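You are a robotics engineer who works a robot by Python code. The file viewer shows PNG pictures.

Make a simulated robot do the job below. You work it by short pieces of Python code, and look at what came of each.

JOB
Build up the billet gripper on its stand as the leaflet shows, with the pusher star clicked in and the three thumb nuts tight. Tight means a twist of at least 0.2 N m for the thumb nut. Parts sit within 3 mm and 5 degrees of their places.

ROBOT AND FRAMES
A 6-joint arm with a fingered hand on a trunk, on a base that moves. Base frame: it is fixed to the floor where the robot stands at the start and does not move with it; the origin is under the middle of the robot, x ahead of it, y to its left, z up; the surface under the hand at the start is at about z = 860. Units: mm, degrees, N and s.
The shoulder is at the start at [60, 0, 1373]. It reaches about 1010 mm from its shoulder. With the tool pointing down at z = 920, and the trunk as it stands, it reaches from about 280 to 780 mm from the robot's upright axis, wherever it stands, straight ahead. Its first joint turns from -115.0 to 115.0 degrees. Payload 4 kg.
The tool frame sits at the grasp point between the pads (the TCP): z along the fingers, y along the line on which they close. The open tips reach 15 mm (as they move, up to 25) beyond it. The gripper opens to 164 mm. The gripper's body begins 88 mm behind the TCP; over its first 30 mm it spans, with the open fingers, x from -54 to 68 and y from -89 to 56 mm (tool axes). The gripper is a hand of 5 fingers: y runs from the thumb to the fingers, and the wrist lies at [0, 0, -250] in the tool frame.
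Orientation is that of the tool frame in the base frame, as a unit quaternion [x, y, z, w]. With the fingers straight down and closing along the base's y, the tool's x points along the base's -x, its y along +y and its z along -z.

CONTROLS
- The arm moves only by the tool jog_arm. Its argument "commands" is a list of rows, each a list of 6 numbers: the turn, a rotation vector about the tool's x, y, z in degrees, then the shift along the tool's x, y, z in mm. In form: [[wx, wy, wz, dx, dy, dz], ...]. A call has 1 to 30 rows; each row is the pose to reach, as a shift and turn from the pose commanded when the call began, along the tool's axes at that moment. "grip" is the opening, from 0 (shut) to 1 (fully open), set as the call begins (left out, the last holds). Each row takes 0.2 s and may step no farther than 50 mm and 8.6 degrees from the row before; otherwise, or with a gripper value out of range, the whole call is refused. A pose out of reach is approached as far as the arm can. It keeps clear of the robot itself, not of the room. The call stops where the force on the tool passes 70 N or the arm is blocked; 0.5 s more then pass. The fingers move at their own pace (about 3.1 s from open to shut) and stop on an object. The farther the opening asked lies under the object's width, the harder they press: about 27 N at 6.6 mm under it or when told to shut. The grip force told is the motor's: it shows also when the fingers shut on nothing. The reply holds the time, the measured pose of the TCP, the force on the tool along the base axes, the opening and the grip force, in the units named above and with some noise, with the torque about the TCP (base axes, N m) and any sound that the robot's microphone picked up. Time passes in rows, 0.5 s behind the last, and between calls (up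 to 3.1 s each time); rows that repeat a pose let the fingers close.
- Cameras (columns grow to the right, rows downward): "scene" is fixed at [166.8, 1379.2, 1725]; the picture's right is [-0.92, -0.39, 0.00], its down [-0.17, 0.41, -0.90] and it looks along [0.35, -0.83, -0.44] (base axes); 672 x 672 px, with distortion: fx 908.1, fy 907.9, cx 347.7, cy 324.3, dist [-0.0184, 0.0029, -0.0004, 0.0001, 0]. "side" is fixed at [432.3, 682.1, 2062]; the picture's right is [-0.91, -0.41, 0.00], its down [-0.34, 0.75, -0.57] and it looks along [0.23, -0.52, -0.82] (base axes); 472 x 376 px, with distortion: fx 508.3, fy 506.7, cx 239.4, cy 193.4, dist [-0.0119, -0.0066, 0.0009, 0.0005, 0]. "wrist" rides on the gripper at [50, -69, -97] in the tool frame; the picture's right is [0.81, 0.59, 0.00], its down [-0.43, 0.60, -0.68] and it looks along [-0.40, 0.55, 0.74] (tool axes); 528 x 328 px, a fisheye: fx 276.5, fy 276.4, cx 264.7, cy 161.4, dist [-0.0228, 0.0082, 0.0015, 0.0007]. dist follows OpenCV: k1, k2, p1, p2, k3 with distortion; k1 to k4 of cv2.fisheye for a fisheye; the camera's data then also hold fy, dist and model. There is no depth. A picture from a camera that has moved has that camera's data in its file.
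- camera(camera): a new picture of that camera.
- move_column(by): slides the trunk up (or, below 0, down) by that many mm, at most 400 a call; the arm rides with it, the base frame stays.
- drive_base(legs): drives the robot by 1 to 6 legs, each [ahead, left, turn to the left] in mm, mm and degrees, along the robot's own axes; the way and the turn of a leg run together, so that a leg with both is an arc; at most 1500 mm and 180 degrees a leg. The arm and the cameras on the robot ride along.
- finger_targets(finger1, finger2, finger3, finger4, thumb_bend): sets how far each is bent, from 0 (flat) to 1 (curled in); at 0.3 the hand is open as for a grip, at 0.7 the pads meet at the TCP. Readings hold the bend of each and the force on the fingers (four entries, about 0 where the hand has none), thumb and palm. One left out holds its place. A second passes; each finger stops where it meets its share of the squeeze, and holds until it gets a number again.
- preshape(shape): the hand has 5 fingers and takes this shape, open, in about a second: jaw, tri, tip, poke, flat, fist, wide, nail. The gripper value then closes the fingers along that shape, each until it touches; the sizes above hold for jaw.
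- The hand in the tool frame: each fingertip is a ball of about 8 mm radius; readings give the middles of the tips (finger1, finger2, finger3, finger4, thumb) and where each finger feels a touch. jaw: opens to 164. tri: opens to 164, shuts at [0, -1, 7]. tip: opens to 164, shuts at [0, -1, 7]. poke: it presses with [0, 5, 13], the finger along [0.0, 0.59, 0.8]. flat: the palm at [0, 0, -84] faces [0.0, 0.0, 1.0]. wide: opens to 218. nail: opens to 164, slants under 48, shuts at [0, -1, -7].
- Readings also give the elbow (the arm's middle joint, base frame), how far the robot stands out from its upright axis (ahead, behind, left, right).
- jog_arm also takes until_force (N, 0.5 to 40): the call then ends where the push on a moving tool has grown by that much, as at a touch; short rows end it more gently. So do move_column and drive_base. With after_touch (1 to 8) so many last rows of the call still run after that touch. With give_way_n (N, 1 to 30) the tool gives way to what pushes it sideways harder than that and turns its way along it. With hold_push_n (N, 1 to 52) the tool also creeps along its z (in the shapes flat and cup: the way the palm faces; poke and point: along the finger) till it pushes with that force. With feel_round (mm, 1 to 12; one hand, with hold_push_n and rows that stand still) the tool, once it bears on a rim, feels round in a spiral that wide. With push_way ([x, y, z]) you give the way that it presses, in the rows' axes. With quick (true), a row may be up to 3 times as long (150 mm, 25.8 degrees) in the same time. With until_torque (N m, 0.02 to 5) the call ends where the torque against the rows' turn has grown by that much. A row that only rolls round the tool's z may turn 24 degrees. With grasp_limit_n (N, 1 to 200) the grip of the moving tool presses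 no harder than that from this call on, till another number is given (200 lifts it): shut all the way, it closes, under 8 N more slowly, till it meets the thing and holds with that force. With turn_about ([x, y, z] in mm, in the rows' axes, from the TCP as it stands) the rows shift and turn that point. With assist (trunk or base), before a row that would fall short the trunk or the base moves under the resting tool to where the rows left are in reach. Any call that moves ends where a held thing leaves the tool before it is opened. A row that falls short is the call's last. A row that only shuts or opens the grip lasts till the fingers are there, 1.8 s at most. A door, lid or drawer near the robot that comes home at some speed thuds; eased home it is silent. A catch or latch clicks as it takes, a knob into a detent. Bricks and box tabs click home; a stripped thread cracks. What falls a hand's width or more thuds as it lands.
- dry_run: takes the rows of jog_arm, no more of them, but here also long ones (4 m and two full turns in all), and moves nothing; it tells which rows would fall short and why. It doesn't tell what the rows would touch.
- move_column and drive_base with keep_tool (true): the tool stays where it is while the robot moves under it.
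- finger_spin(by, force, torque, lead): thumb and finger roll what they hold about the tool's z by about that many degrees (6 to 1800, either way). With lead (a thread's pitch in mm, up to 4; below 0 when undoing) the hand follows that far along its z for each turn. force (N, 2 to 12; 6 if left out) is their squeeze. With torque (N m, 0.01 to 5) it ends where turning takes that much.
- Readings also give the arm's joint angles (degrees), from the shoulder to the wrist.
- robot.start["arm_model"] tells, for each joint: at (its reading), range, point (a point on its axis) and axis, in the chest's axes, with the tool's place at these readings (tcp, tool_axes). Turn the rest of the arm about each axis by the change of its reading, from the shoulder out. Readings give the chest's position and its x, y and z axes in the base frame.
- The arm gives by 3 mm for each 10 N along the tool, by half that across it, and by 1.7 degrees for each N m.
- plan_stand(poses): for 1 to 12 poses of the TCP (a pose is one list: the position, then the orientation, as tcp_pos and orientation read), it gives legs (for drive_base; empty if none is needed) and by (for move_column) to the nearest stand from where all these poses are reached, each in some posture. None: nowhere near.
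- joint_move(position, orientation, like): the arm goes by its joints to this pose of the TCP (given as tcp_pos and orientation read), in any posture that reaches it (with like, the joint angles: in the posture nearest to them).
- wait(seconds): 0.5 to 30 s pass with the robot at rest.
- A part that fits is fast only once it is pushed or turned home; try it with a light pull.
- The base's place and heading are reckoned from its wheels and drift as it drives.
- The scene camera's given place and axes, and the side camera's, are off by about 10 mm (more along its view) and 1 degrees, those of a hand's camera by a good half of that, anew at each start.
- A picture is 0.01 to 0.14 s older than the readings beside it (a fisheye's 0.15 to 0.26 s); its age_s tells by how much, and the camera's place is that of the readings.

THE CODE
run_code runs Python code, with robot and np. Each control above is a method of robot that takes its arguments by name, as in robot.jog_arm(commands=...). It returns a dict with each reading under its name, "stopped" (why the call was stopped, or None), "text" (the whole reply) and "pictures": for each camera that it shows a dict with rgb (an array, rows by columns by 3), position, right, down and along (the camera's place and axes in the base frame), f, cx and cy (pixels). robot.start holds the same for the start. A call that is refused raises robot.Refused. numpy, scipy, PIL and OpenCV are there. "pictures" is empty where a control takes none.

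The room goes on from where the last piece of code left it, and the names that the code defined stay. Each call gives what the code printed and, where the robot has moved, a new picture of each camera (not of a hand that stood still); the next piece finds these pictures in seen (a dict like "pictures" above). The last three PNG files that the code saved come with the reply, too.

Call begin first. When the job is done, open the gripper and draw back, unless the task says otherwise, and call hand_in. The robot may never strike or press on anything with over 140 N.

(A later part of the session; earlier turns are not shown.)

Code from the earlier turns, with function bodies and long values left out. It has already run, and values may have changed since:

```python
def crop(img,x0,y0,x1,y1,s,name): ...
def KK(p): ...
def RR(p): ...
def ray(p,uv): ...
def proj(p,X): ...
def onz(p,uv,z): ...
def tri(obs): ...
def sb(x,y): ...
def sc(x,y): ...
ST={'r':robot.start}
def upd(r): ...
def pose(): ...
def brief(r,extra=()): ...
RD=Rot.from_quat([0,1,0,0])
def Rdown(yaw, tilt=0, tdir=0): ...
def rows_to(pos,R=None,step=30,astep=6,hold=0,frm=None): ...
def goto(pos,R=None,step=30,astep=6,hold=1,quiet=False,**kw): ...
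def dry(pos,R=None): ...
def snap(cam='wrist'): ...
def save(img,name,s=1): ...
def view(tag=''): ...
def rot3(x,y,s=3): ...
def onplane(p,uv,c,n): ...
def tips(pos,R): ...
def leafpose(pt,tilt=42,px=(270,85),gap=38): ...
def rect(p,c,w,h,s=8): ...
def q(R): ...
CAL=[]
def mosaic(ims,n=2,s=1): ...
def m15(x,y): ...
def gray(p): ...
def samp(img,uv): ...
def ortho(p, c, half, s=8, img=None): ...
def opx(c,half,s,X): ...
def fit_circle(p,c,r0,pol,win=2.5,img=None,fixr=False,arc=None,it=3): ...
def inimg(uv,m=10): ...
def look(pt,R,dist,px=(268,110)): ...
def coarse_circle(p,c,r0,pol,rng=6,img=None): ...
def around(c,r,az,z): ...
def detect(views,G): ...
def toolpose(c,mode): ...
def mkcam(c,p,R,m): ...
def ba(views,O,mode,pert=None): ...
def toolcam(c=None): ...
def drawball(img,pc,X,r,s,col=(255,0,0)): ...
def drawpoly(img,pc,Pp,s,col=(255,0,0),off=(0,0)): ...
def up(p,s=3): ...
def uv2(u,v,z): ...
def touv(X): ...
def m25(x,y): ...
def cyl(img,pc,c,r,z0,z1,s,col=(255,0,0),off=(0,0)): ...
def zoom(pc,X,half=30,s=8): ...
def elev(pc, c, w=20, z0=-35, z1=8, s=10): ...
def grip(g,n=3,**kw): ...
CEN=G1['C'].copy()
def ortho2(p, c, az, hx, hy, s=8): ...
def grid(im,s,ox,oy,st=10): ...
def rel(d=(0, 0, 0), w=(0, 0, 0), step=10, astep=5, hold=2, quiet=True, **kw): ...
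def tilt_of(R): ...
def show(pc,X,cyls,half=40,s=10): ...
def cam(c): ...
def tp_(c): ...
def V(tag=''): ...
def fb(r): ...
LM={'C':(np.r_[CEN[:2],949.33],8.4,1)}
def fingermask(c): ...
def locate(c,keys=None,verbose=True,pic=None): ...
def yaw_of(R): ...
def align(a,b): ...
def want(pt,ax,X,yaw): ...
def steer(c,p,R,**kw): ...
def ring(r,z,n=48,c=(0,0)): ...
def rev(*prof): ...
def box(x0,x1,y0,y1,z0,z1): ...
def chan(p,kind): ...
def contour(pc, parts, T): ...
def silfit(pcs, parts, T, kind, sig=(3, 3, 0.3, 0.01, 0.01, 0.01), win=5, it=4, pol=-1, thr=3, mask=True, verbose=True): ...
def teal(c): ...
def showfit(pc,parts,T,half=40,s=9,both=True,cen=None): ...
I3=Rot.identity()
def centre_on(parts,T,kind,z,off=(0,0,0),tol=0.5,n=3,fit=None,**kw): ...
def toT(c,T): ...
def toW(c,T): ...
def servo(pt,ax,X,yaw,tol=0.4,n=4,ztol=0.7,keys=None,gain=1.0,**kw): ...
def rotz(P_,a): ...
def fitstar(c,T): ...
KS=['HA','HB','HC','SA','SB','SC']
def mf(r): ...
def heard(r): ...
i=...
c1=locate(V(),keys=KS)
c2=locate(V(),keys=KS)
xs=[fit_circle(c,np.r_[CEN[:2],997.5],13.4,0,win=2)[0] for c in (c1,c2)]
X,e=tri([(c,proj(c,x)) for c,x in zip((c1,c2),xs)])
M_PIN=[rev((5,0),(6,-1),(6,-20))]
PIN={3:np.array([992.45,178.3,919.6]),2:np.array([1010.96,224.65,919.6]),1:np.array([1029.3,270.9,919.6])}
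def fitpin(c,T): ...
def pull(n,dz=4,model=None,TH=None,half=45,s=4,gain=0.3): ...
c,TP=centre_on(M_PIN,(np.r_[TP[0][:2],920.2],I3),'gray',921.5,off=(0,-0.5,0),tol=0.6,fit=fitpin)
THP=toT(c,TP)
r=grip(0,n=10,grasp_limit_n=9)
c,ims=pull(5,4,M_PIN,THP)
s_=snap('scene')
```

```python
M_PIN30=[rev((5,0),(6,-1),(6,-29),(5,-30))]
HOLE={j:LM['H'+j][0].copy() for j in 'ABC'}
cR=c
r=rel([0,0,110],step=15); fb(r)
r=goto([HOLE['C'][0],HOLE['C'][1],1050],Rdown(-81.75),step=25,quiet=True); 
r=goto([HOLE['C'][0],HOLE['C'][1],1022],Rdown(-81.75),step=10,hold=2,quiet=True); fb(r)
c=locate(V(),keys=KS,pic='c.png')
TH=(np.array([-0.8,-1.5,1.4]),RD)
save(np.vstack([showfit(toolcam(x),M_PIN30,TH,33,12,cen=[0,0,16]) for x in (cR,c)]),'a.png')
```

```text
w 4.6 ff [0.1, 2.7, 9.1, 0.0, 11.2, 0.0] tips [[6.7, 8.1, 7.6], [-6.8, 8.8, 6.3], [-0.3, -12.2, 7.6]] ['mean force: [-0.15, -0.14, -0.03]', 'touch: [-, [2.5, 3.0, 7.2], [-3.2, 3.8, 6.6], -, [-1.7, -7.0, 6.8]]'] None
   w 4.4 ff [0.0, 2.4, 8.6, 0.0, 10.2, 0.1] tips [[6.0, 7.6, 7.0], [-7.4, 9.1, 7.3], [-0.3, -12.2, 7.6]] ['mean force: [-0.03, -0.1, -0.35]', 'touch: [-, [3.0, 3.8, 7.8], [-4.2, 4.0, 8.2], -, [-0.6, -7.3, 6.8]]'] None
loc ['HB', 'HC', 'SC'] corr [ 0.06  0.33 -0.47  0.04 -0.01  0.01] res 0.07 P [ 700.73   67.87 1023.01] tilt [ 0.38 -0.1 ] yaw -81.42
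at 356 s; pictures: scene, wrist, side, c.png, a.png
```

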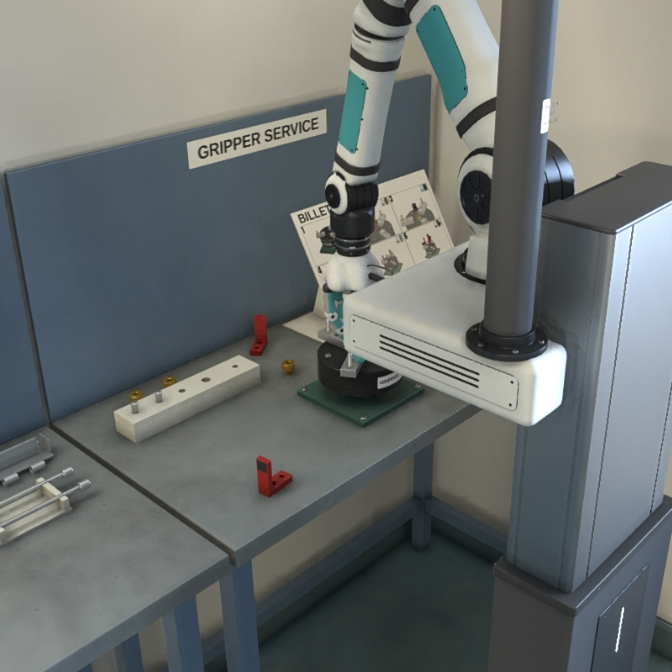

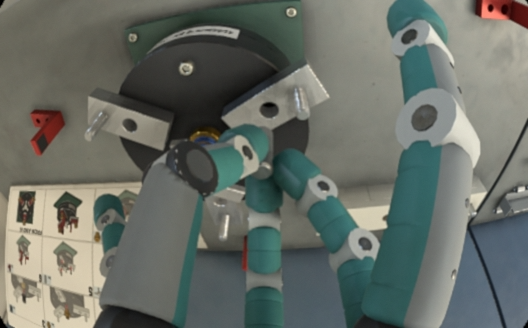

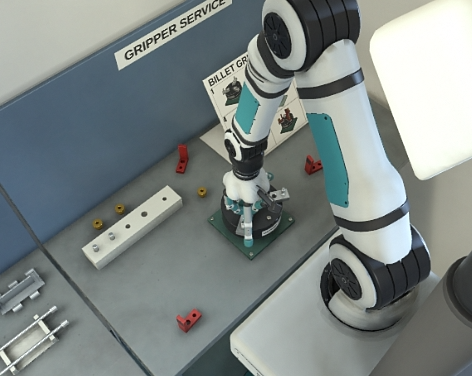

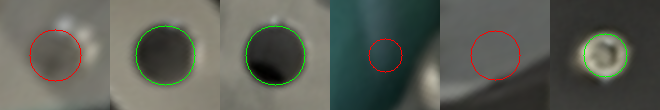

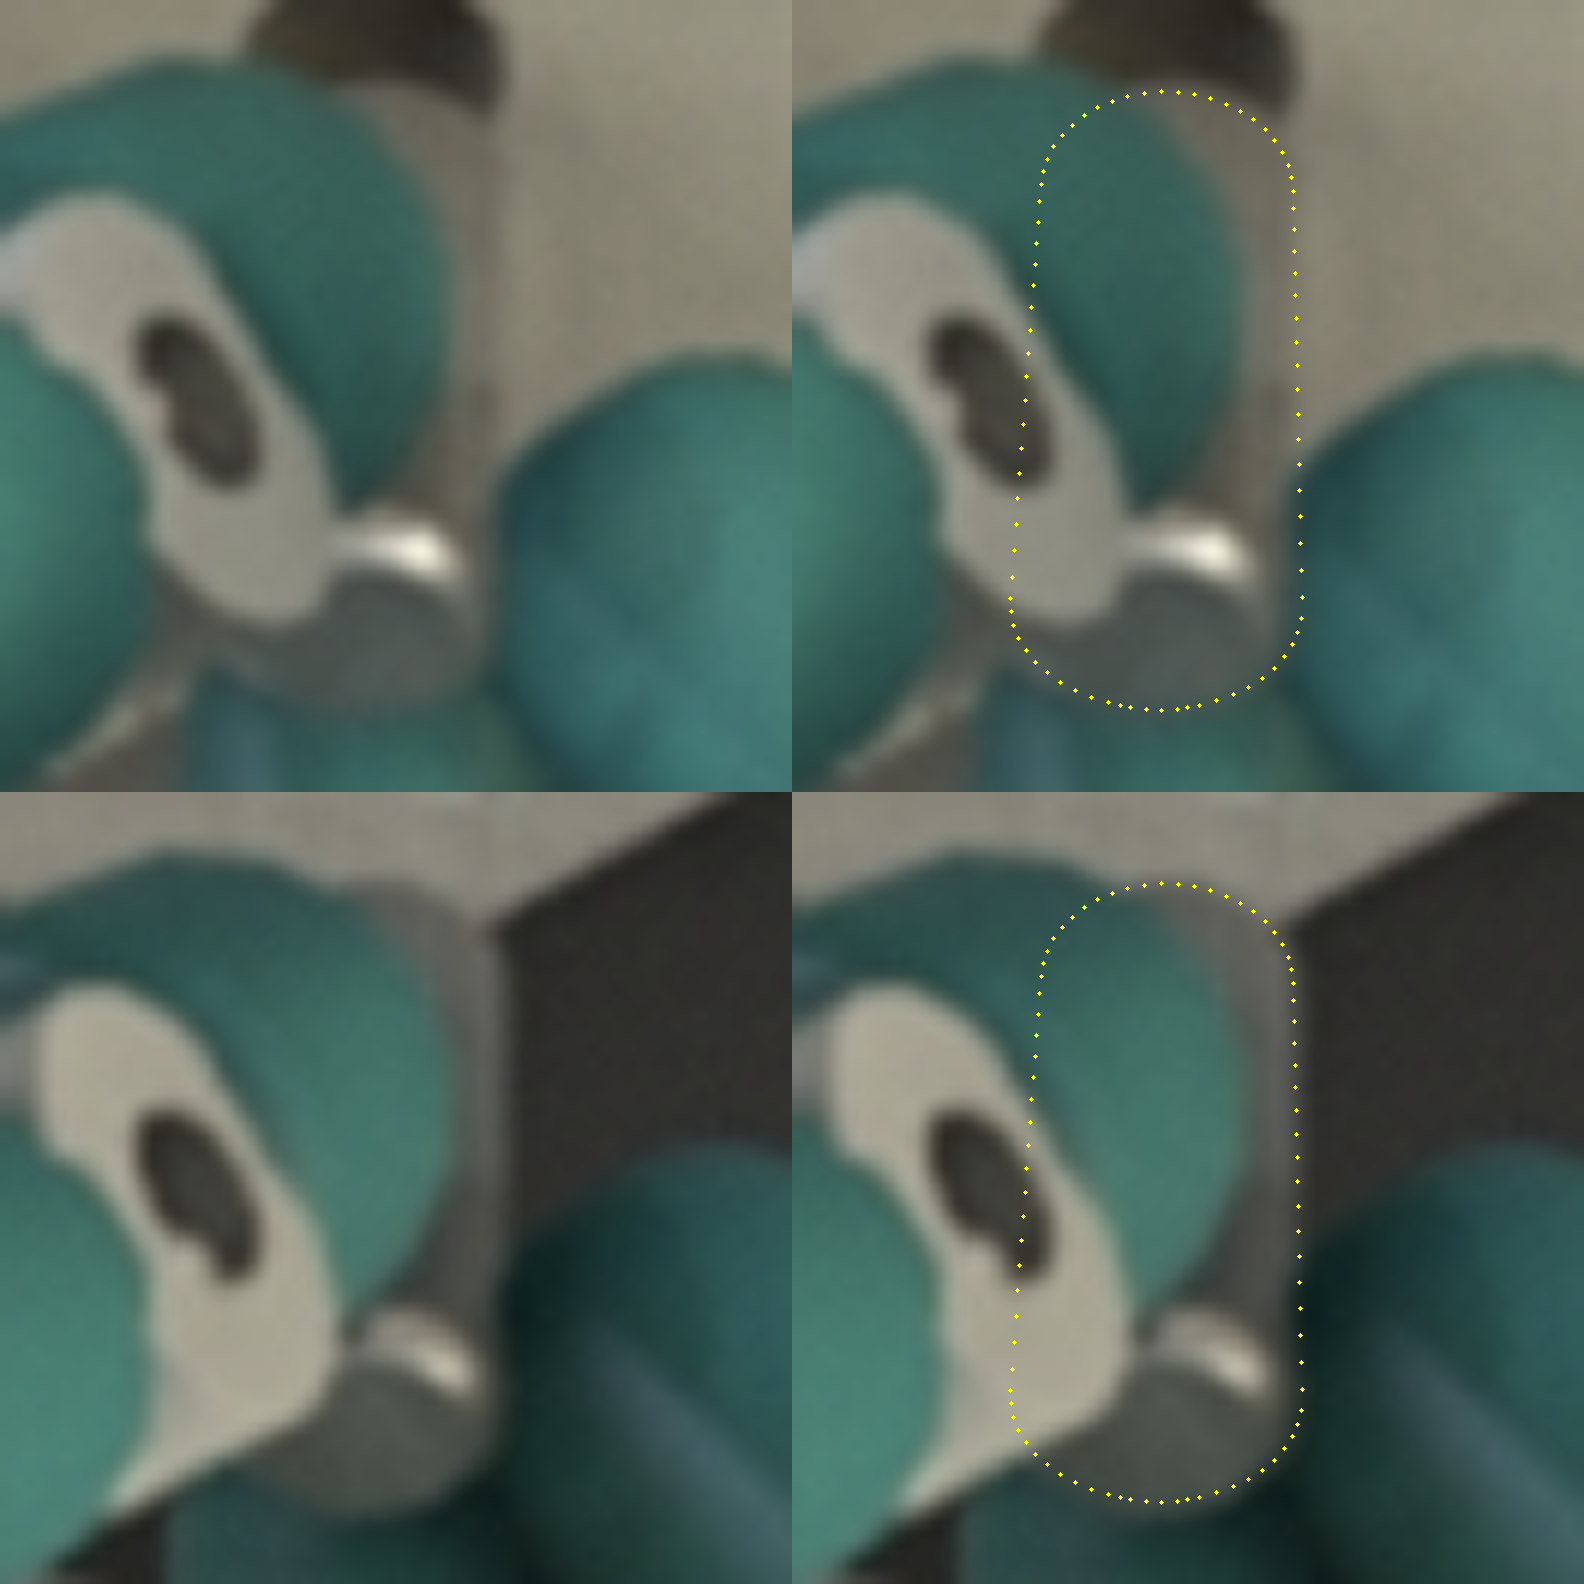

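```python
ppt=np.array([-0.4,-1.55,31.4]); pax=np.array([0.012,0,1])
c=servo(ppt,pax,HOLE['C']+[0,0,9],-81.75,tol=0.5,ztol=1,n=2,keys=KS)
c=servo(ppt,pax,HOLE['C']+[0,0,3],-81.75,tol=0.35,ztol=1,n=3,keys=['HA','HB','SA','SB','SC']); fb(ST['r'])
H=HOLE['C']; save(show(c,H+[0,0,10],[(H,6.2,963.6,963.6),(H,6,967.6,995.6)],33,12),'a.png')
```

```text
tip err [-3.22 -2.48 19.03] rot [-0.29 -0.2  -0.32]
  tip err [ 0.87 -0.88 -0.1 ] rot [-0.23 -0.11 -0.31]
  tip err [-0.97  0.09  0.12] rot [-0.31 -0.21 -0.34]
  tip err [-1.03  0.43  6.28] rot [-0.29 -0.21 -0.34]
  tip err [-0.64 -0.68 -0.59] rot [-0.25 -0.17 -0.32]
  tip err [0.37 0.48 0.38] rot [-0.29 -0.22 -0.34]
  tip err [-0.26  0.04  0.29] rot [-0.24 -0.17 -0.29]
   w 4.4 ff [0.1, 2.7, 9.1, 0.1, 10.7, 0.0] tips [[7.4, 8.1, 7.4], [-6.8, 9.0, 7.1], [-0.3, -12.2, 7.6]] ['mean force: [0.23, 0.12, -0.52]', 'touch: [-, [2.8, 3.3, 7.1], [-3.9, 3.8, 7.8], -, [-1.5, -6.9, 7.3]]'] None
at 361 s; pictures: scene, wrist, side, a.png
```

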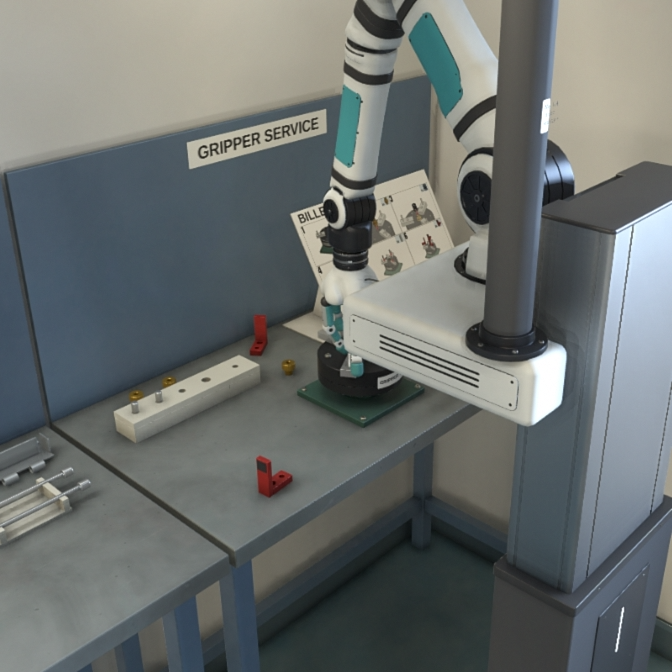

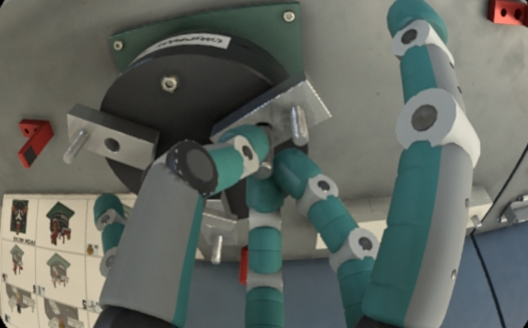

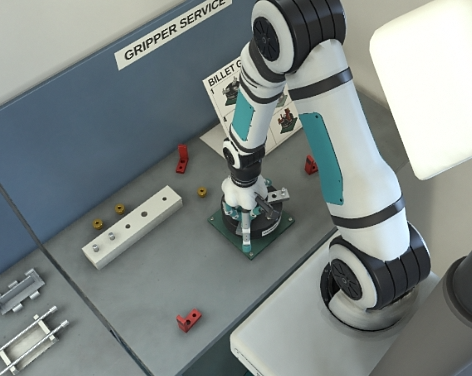

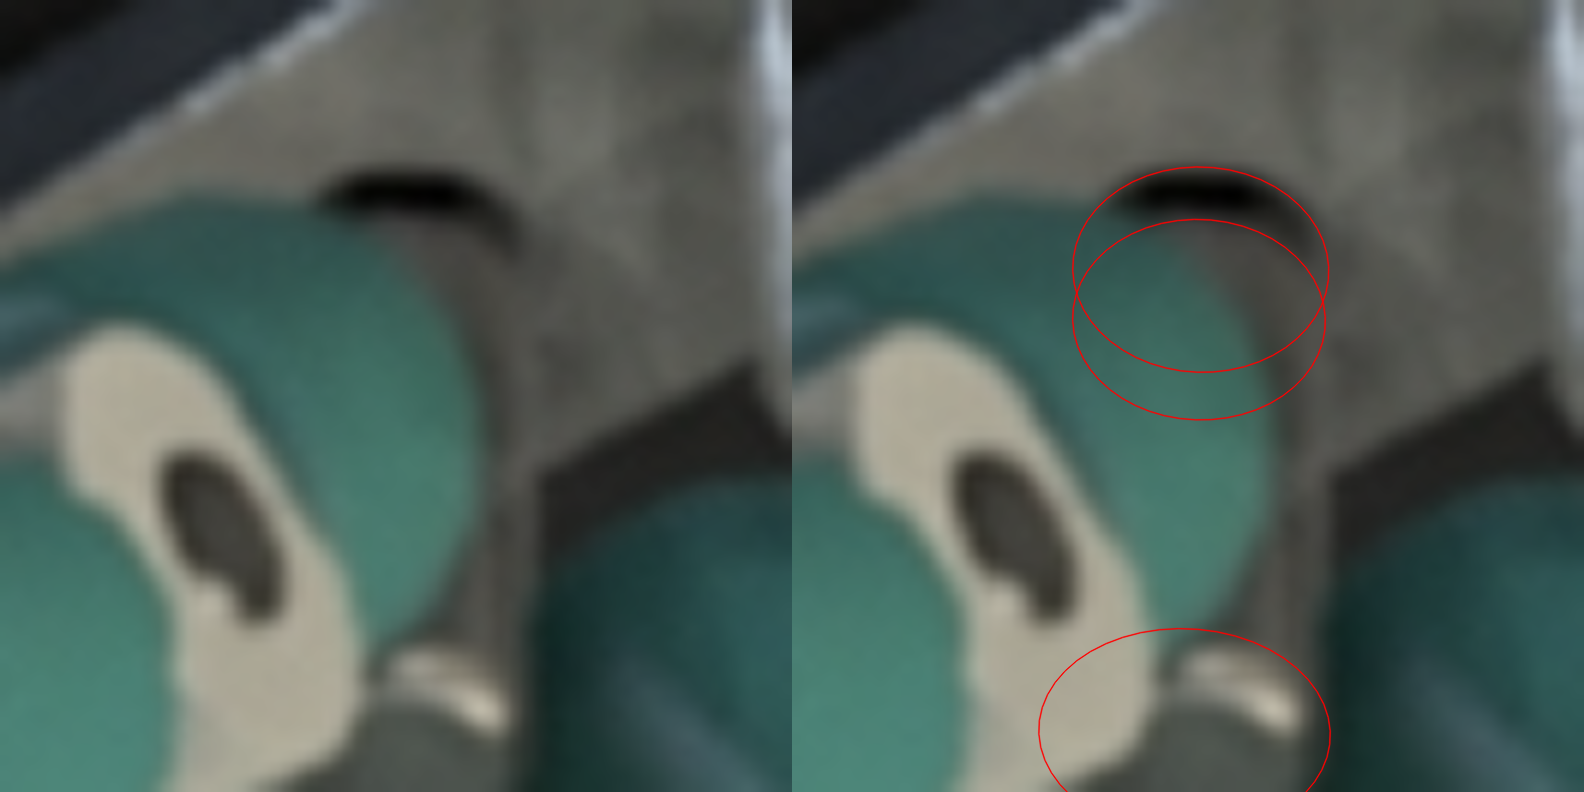

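```python
r=rel([0.2,0,-20],step=1,until_force=3,quiet=False); fb(r)
c=locate(V(),keys=['HA','HB','SA','SB','SC']); print('tip',c['P']+c['RT'].apply(ppt)-H)
save(show(c,H+[0,0,8],[(H,6.2,963.6,963.6),(H,6,978.6,978.6)],60,6.5),'a.png')
```

```text
t=365.5 pos=[703.4, 69.7, 982.3] q=[0.652, 0.758, -0.003, 0.001] F=[-1.5, -1.0, -0.4] T=[0.0, 0.01, -0.01] w=4.4 ff=9.2 stop=stopped in row 18: the force on the tool changed by as much as was asked; the commanded pose now lies on the row's line, as far along as the tool got touch: [-, [3.6, 3.0, 7.2], [-3.5, 4.2, 7.0], -, [-0.6, -6.8, 7.0]] | joints allow a turn about the tool's z of: [210.0, -130.0] | stopped in row 18: the force on the tool changed by as much as was asked; the commanded pose now lies on the row's line, as far along as the tool got
   w 4.4 ff [0.0, 3.1, 8.9, 0.0, 11.4, 0.0] tips [[7.4, 8.1, 7.4], [-7.4, 8.2, 8.6], [-0.3, -12.2, 7.6]] ['touch: [-, [3.6, 3.0, 7.2], [-3.5, 4.2, 7.0], -, [-0.6, -6.8, 7.0]]'] stopped in row 18: the force on the tool changed by as much as was asked; the commanded pose now lies on the row's line, as far along as the tool got
loc ['HB', 'SC'] corr [ 0.31 -0.01  0.81 -0.05  0.01 -0.01] res 0.07 P [703.53  70.25 983.22] tilt [ 0.44 -0.14] yaw -81.42
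tip [ -0.43  -0.14 -11.8 ]
at 366 s; pictures: scene, wrist, side, a.png
```

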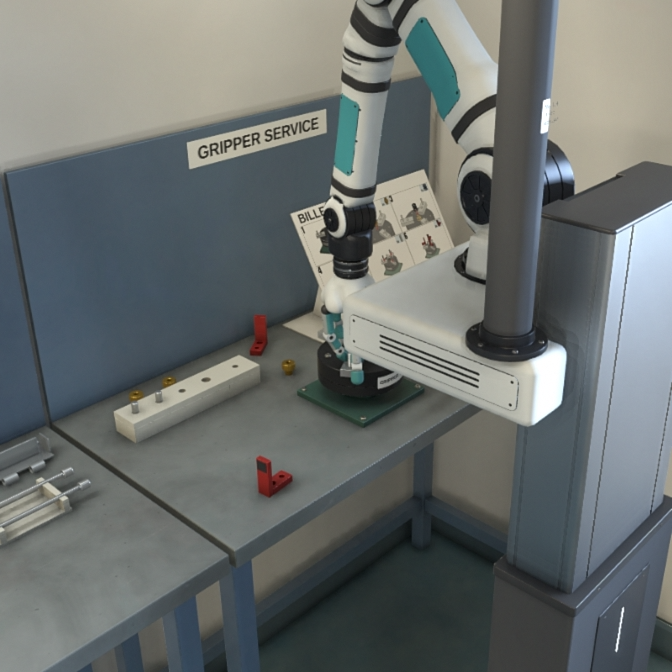

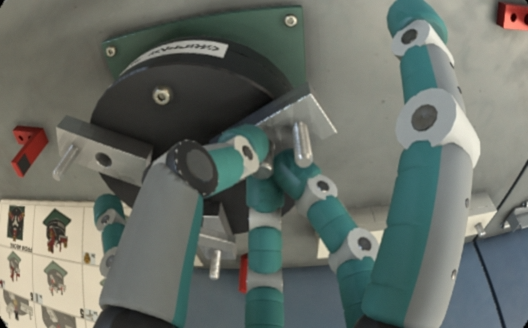

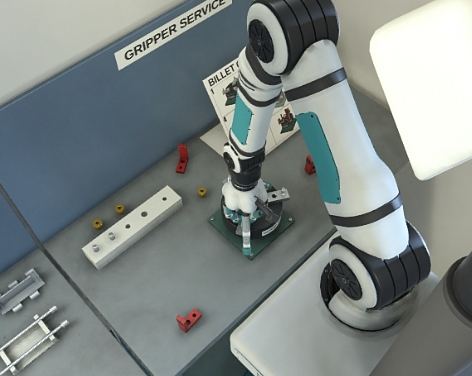

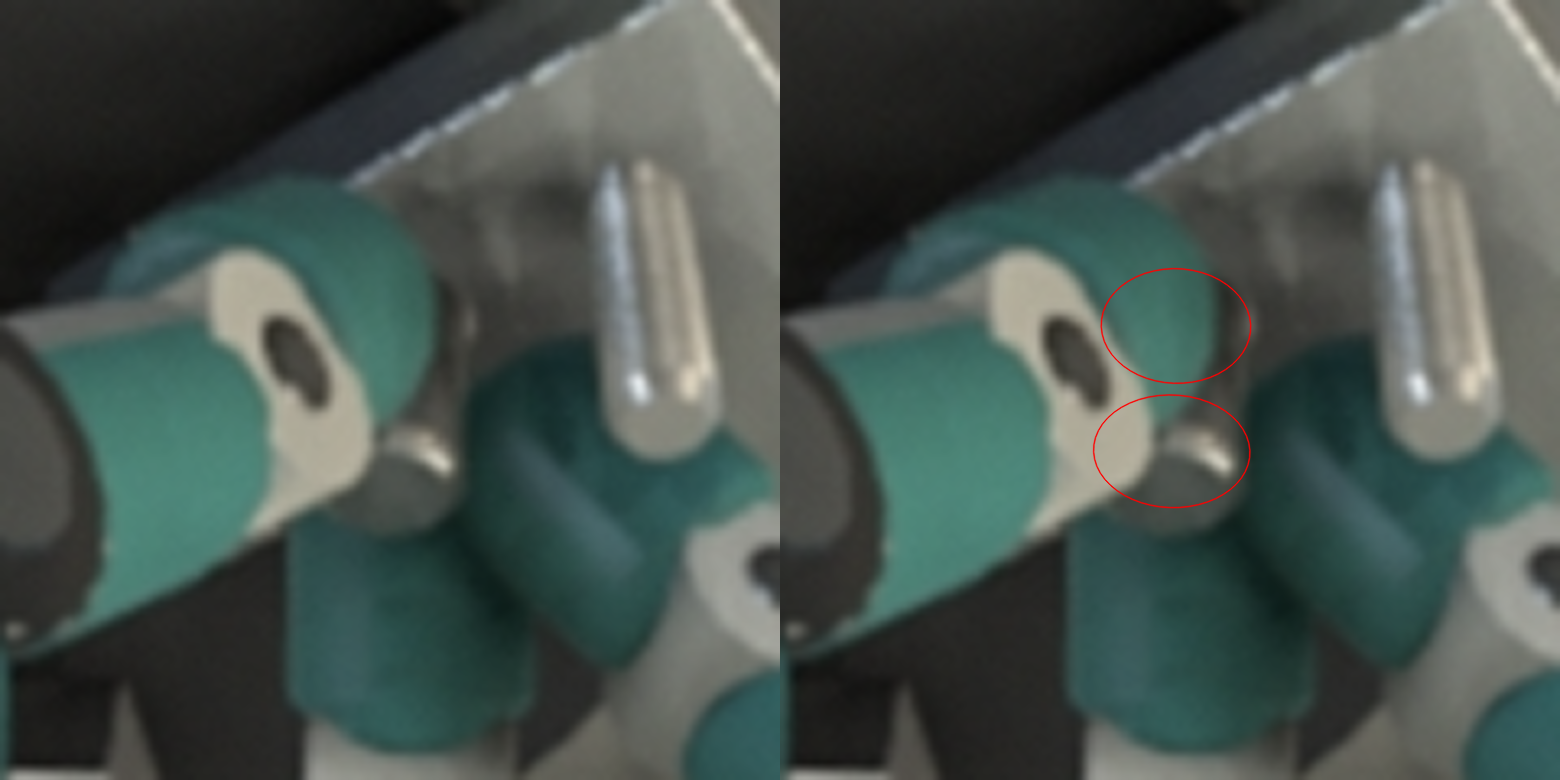

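```python
def seat(F=6,n=6,dz=0.8):
    for i in range(n):
        r=rel([0,0,-dz],hold=3); print('  down',r['tcp_pos'],mf(r),heard(r),r['grip_width'])
        if mf(r)[2]>F or r['stopped']: break
    r=rel([0,0,max(0,mf(r)[2]-1)*0.3]); return r
seat()
r=grip(0.11,n=5); fb(r)
r=rel([0,0,45],step=5,until_force=4); r=grip(0.3)
c=locate(V(),keys=['HA','HB','SA','SB','SC'])
M_P18=[rev((5,0),(6,-1),(6,-18))]
save(showfit(c,M_P18,(H+[0,0,18],I3),30,12),'a.png')
for k in ('HC','C'): LM.pop(k,None)
```

```text
down [703.5, 69.6, 982.0] [-1.01  1.13  1.64] [] 4.5
  down [703.2, 69.3, 982.2] [-1.35  1.14  4.32] [] 4.5
  down [703.2, 69.3, 982.1] [-1.09  1.38  4.7 ] [] 4.5
  down [703.2, 69.7, 981.7] [-0.75  0.97  7.82] [] 4.7
   w 17.6 ff [0.0, 0.1, 0.0, 0.0, 0.0, 0.1] tips [[10.2, 13.6, 6.8], [-10.0, 14.5, 7.1], [0.1, -17.0, 7.6]] ['mean force: [-0.1, 0.18, 0.66]'] None
loc ['HA', 'SA', 'SC'] corr [-0.24 -0.42 -0.2   0.03 -0.03 -0.14] res 0.2 P [ 704.48   69.85 1026.36] tilt [ 0.4  -0.15] yaw -81.54
at 376 s; pictures: scene, wrist, side, a.png
```

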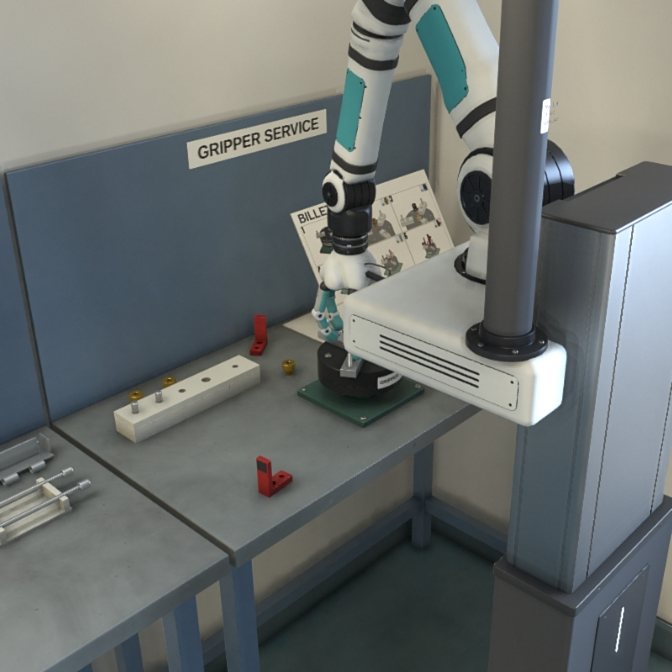

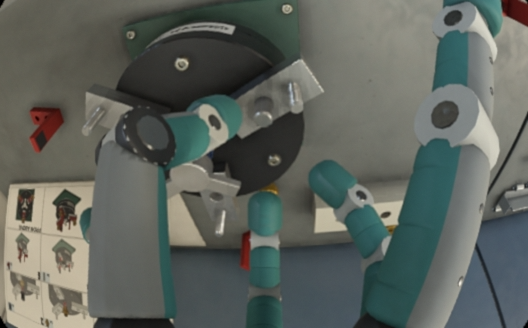

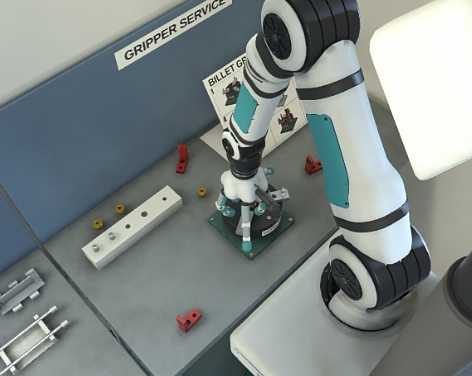

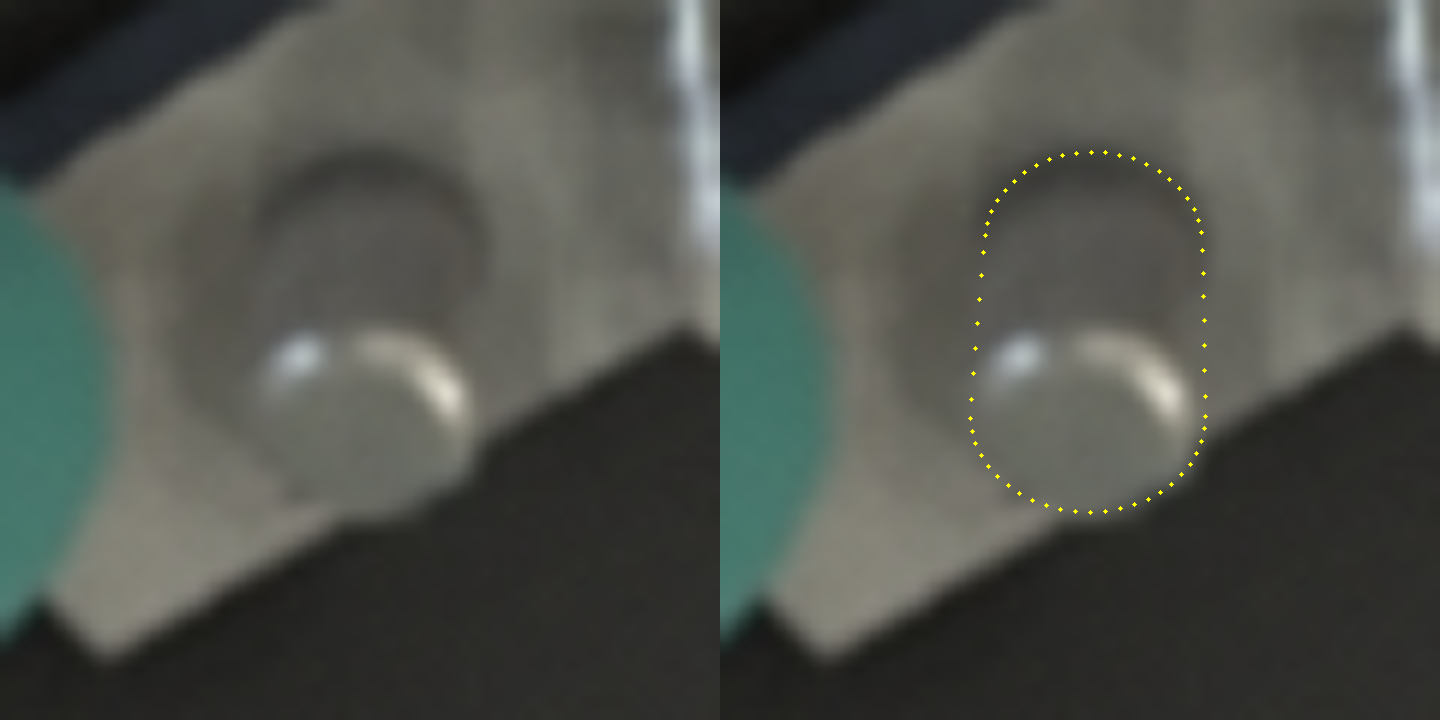

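```python
CL=[locate(cam(c),verbose=False) for c in CAL]
for n_,az in enumerate((23.25,113.25,203.25,293.25)):
    X=around(CEN,99,az,872)
    for rep in range(2):
        ob=[]
        for c in CL:
            if not inimg(proj(c,X),10): continue
            try:
                x=coarse_circle(c,X,4.6,-1,rng=9 if rep==0 else 3); x,r_,e=fit_circle(c,x,4.6,-1,win=1.5)
            except Exception: continue
            a=ortho(c,x,9,2).astype(float); rim=a[[0,-1],:].reshape(-1,3).mean(0)
            if e<0.25 and abs(r_-4.6)<0.8 and rim[1]>rim[0]+8 and rim[1]<120 and a[15:21,15:21].mean()>70: ob.append((c,proj(c,x)))
        if len(ob)>=2:
            X2,e=tri(ob); keep=[o for o,ee in zip(ob,e) if np.abs(ee).max()<max(1.0,np.median(np.abs(e))*3)]
            if len(keep)>=2: X,e=tri(keep)
            print(n_,len(ob),X,np.linalg.norm((X-CEN)[:2]).round(1),np.degrees(np.arctan2(*(X-CEN)[[1,0]])).round(1),np.abs(e).max())
def pickpin(k):
    p0=pose()[0]; goto([p0[0],p0[1],1060],step=20,quiet=True)
    goto([PIN[k][0],PIN[k][1],1050],Rdown(-111.75),astep=8,quiet=True,grip=0.2)
    goto([PIN[k][0],PIN[k][1],945],Rdown(-111.75),step=20,hold=2,quiet=True)
    c=V(); TP=fitpin(c,(np.r_[PIN[k][:2],920.2],I3)); print(TP[0])
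    c,TP=centre_on(M_PIN,(np.r_[TP[0][:2],920.2],I3),'gray',921.5,off=(0,-1,0),tol=0.6,fit=fitpin)
    save(showfit(c,M_PIN,TP,30,8),'b.png')
    THP=toT(c,TP); print(THP[0])
    if np.linalg.norm(THP[0][:2]-[0,-1])>1.5: print('off centre'); return c,THP
    r=grip(0,n=10,grasp_limit_n=9); fb(r)
    c,ims=pull(4,5); print(c['P'])
    return c,THP
cR,THP=pickpin(2)
TH=(np.array([-0.8,-1.5,THP[0][2]]),RD)
save(showfit(toolcam(cR),M_PIN30,TH,33,12,cen=[0,0,16]),'a.png')
```

```text
0 3 [808.7   51.93 875.07] 106.3 23.2 0.2
0 2 [808.78  51.89 874.95] 106.3 23.2 0.2
1 5 [669.2  107.43 875.34] 106.0 113.2 0.2
1 5 [669.2  107.43 875.34] 106.0 113.2 0.2
2 5 [613.67 -31.82 875.85] 106.0 -156.7 0.3
2 4 [613.58 -31.7  876.15] 106.0 -156.8 0.3
3 4 [752.82 -87.73 875.2 ] 106.3 -66.9 0.3
3 4 [752.83 -87.73 875.21] 106.3 -66.9 0.3
[1010.75  225.    920.53]
  err [  0.73  -0.22 -22.66] P [1010.97  224.9   944.16]
  err [-0.92  0.07 -0.28] P [1013.85  225.6   921.78]
  err [ 0.09 -0.05  0.29] P [1012.13  226.32  921.21]
[-0.01 -0.9   0.91]
   w 6.9 ff [0.1, 3.0, 4.9, 0.1, 6.3, 0.0] tips [[6.1, 7.9, 6.4], [-8.0, 10.0, 7.4], [-0.2, -12.2, 6.8]] ['mean force: [0.05, -0.04, 0.18]', 'touch: [-, [2.2, 4.7, 7.1], [-5.3, 5.3, 6.5], -, [-1.0, -6.2, 7.2]]'] None
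   w 6.9 ff [0.1, 3.0, 4.8, 0.0, 6.3, 0.0] tips [[6.1, 7.9, 6.4], [-8.0, 10.0, 7.4], [-0.2, -12.2, 6.8]] ['mean force: [-0.15, 0.4, 0.1]', 'touch: [-, [2.0, 3.2, 7.1], [-5.0, 4.7, 6.8], -, [-0.9, -6.0, 7.5]]'] None
   w 6.9 ff [0.0, 3.0, 4.9, 0.0, 6.2, 0.0] tips [[6.1, 7.9, 6.4], [-8.0, 10.0, 7.4], [-0.2, -12.2, 6.8]] ['mean force: [-0.19, -0.34, -0.09]', 'touch: [-, [2.2, 3.9, 6.3], [-5.4, 5.1, 6.8], -, [-1.1, -5.6, 6.6]]'] None
   w 7.8 ff [0.0, 2.6, 5.4, 0.1, 6.5, 0.1] tips [[6.2, 8.9, 5.7], [-8.0, 10.0, 7.4], [0.3, -12.1, 6.3]] ['mean force: [-0.49, 0.07, -0.11]', 'touch: [-, [2.0, 3.8, 6.2], [-5.0, 4.4, 6.7], -, [-1.8, -6.0, 5.9]]'] None
   w 6.2 ff [0.1, 3.5, 6.8, 0.0, 8.7, 0.1] tips [[5.9, 7.4, 6.1], [-8.0, 10.0, 7.4], [0.2, -11.9, 7.2]] ['mean force: [-0.4, 0.25, -0.21]', 'touch: [-, [1.4, 4.1, 6.5], [-5.1, 5.5, 7.3], -, [-1.2, -6.1, 7.3]]'] None
[1013.16  224.62  942.22]
at 393 s; pictures: scene, wrist, side, b.png, a.png
```

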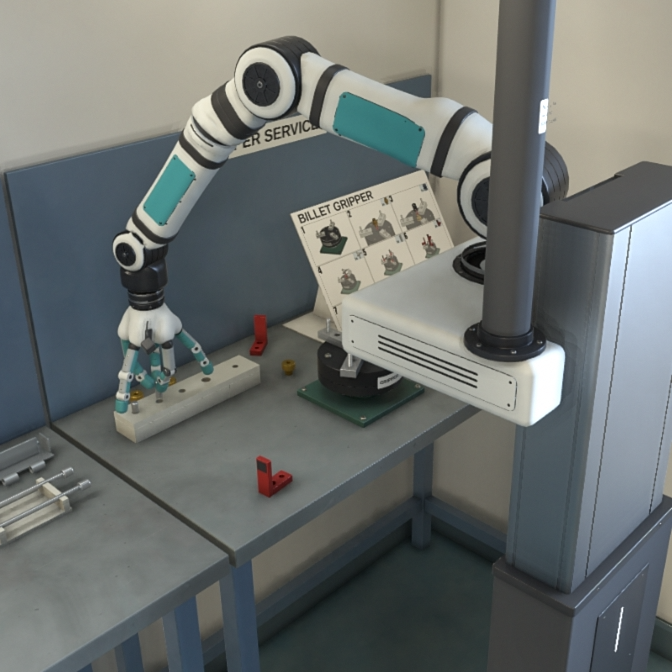

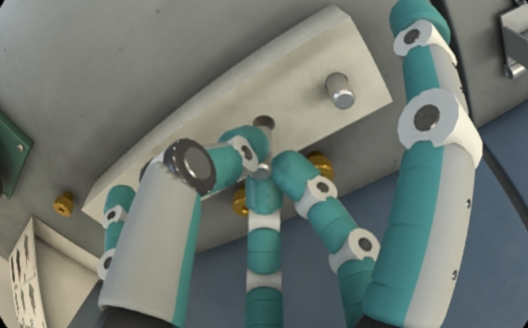

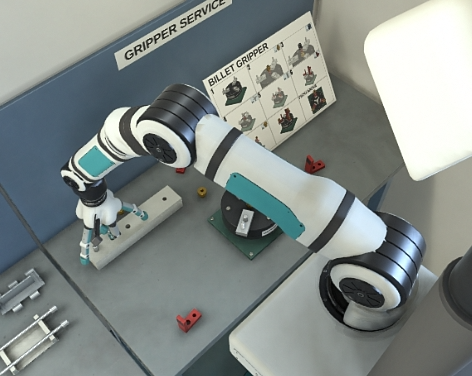

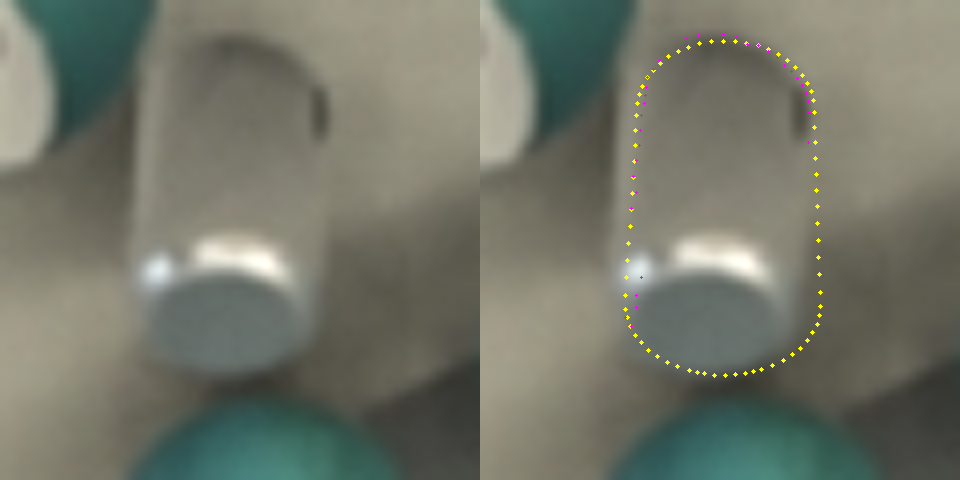

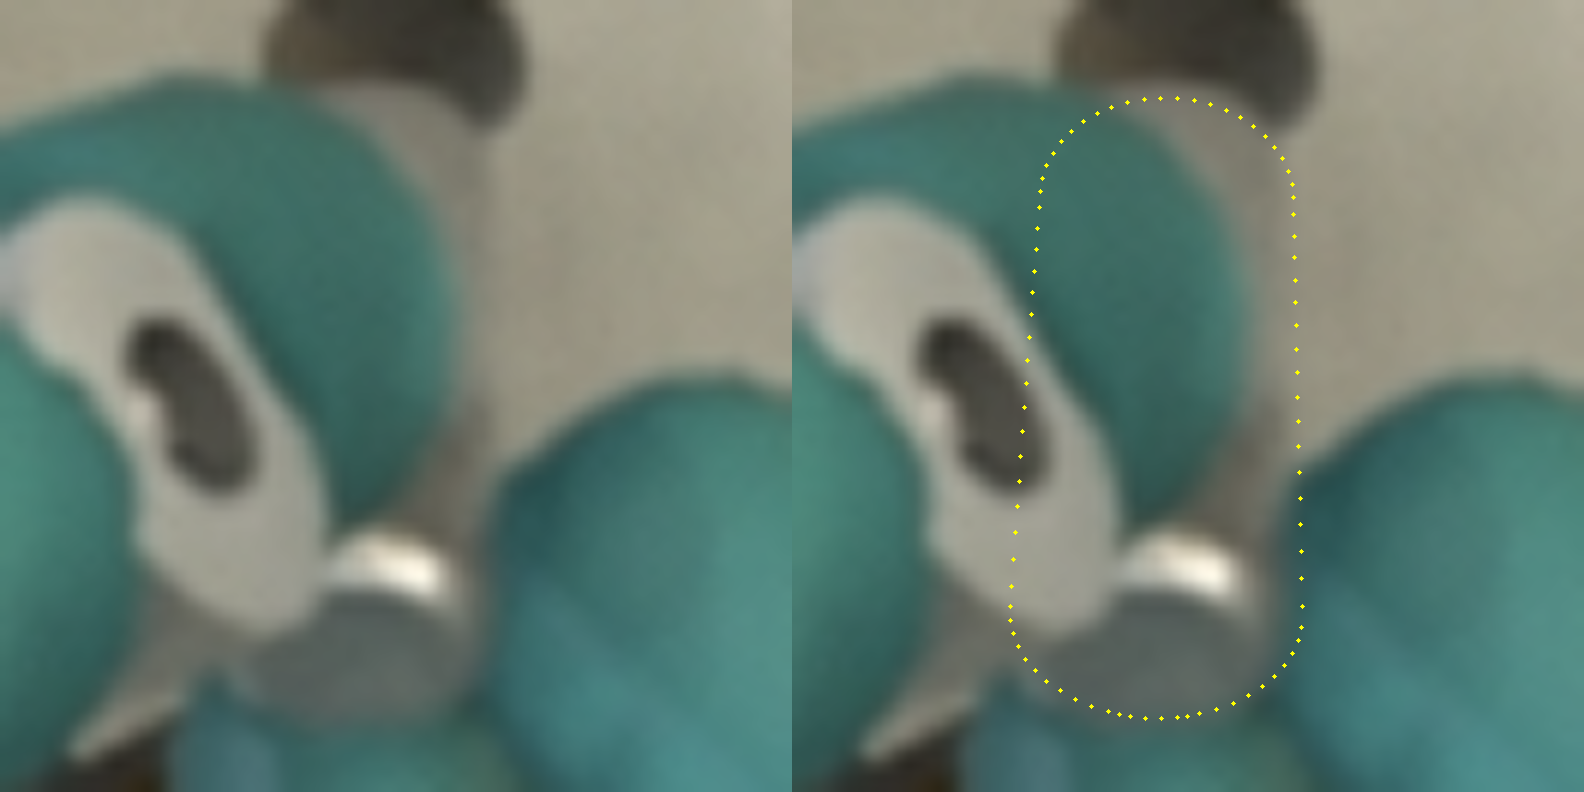

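```python
for n_,az in enumerate((23.2,113.2,203.2,293.15)): LM[f'P{n_}']=(around(CEN,106.15,az,875.3),4.7,-1)
def overhole(j,yaw):
    H=HOLE[j]; p0=pose()[0]
    r=rel([0,0,1055-p0[2]],step=15); fb(r)
    r=goto([H[0],H[1],1055],Rdown(yaw),step=25,quiet=True); 
    r=goto([H[0],H[1],1022],Rdown(yaw),step=10,hold=2,quiet=True); fb(r)
    return locate(V(),pic='c.png')
c=overhole('B',-141.75); H=HOLE['B']
ppt=np.array([-0.97,-2.1,31.2]); pax=np.array([0,-0.01,1])
THP=(ppt-30*pax,align([0,0,1],pax)*RD)
a=showfit(toolcam(c),M_PIN30,THP,33,12,cen=[0,0,16])
c=servo(ppt,pax,H+[0,0,9],-141.75,tol=0.5,ztol=1,n=2)
c=servo(ppt,pax,H+[0,0,3],-141.75,tol=0.35,ztol=1,n=3,keys=[k for k in LM if k!='HB']); fb(ST['r'])
save(np.vstack([a,show(c,H+[0,0,10],[(H,6.2,963.6,963.6),(H,6,967.4,995.6)],33,12)]),'a.png')
```

```text
w 7.4 ff [0.0, 3.7, 7.3, 0.0, 9.5, 0.0] tips [[5.9, 7.4, 6.1], [-6.7, 9.0, 7.3], [0.4, -10.4, 8.0]] ['mean force: [-0.33, -0.05, -0.17]', 'touch: [-, [2.0, 5.1, 6.8], [-5.2, 5.1, 7.0], -, [-1.1, -5.6, 6.4]]'] None
   w 7.0 ff [0.0, 2.8, 7.3, 0.0, 8.8, 0.1] tips [[5.9, 7.4, 6.1], [-6.7, 9.0, 7.3], [-0.7, -12.5, 7.1]] ['mean force: [0.17, -0.01, -0.57]', 'touch: [-, [1.8, 4.3, 7.3], [-5.1, 4.7, 6.5], -, [-0.5, -6.4, 6.3]]'] None
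loc ['HB', 'SB', 'SC', 'P2'] corr [-0.35 -0.93 -0.09 -0.03 -0.21 -0.02] res 0.24 P [ 663.36  -25.49 1020.32] tilt [-0.1   0.45] yaw -141.72
  tip err [-2.3   2.75 16.4 ] rot [-0.54  0.08 -0.02]
  tip err [ 0.46 -0.25 -0.79] rot [ 0.05 -0.3   0.01]
  tip err [-0.02 -0.07 -0.78] rot [ 0.1  -0.25  0.02]
  tip err [-0.01  0.03  5.58] rot [ 0.04 -0.3   0.03]
  tip err [-0.56 -0.56  0.42] rot [ 0.01 -0.11 -0.02]
  tip err [-0.3  -0.61  0.14] rot [ 0.01 -0.23 -0.12]
  tip err [1.09 0.42 0.74] rot [ 0.04 -0.32 -0.05]
   w 7.3 ff [0.1, 3.3, 7.3, 0.0, 9.0, 0.0] tips [[5.1, 8.2, 5.4], [-6.7, 9.0, 7.3], [-0.5, -12.0, 7.1]] ['mean force: [0.28, -0.03, -0.28]', 'touch: [-, [2.0, 3.0, 5.3], [-4.8, 5.8, 7.0], -, [-1.1, -6.2, 5.6]]'] None
at 408 s; pictures: scene, wrist, side, c.png, a.png
```

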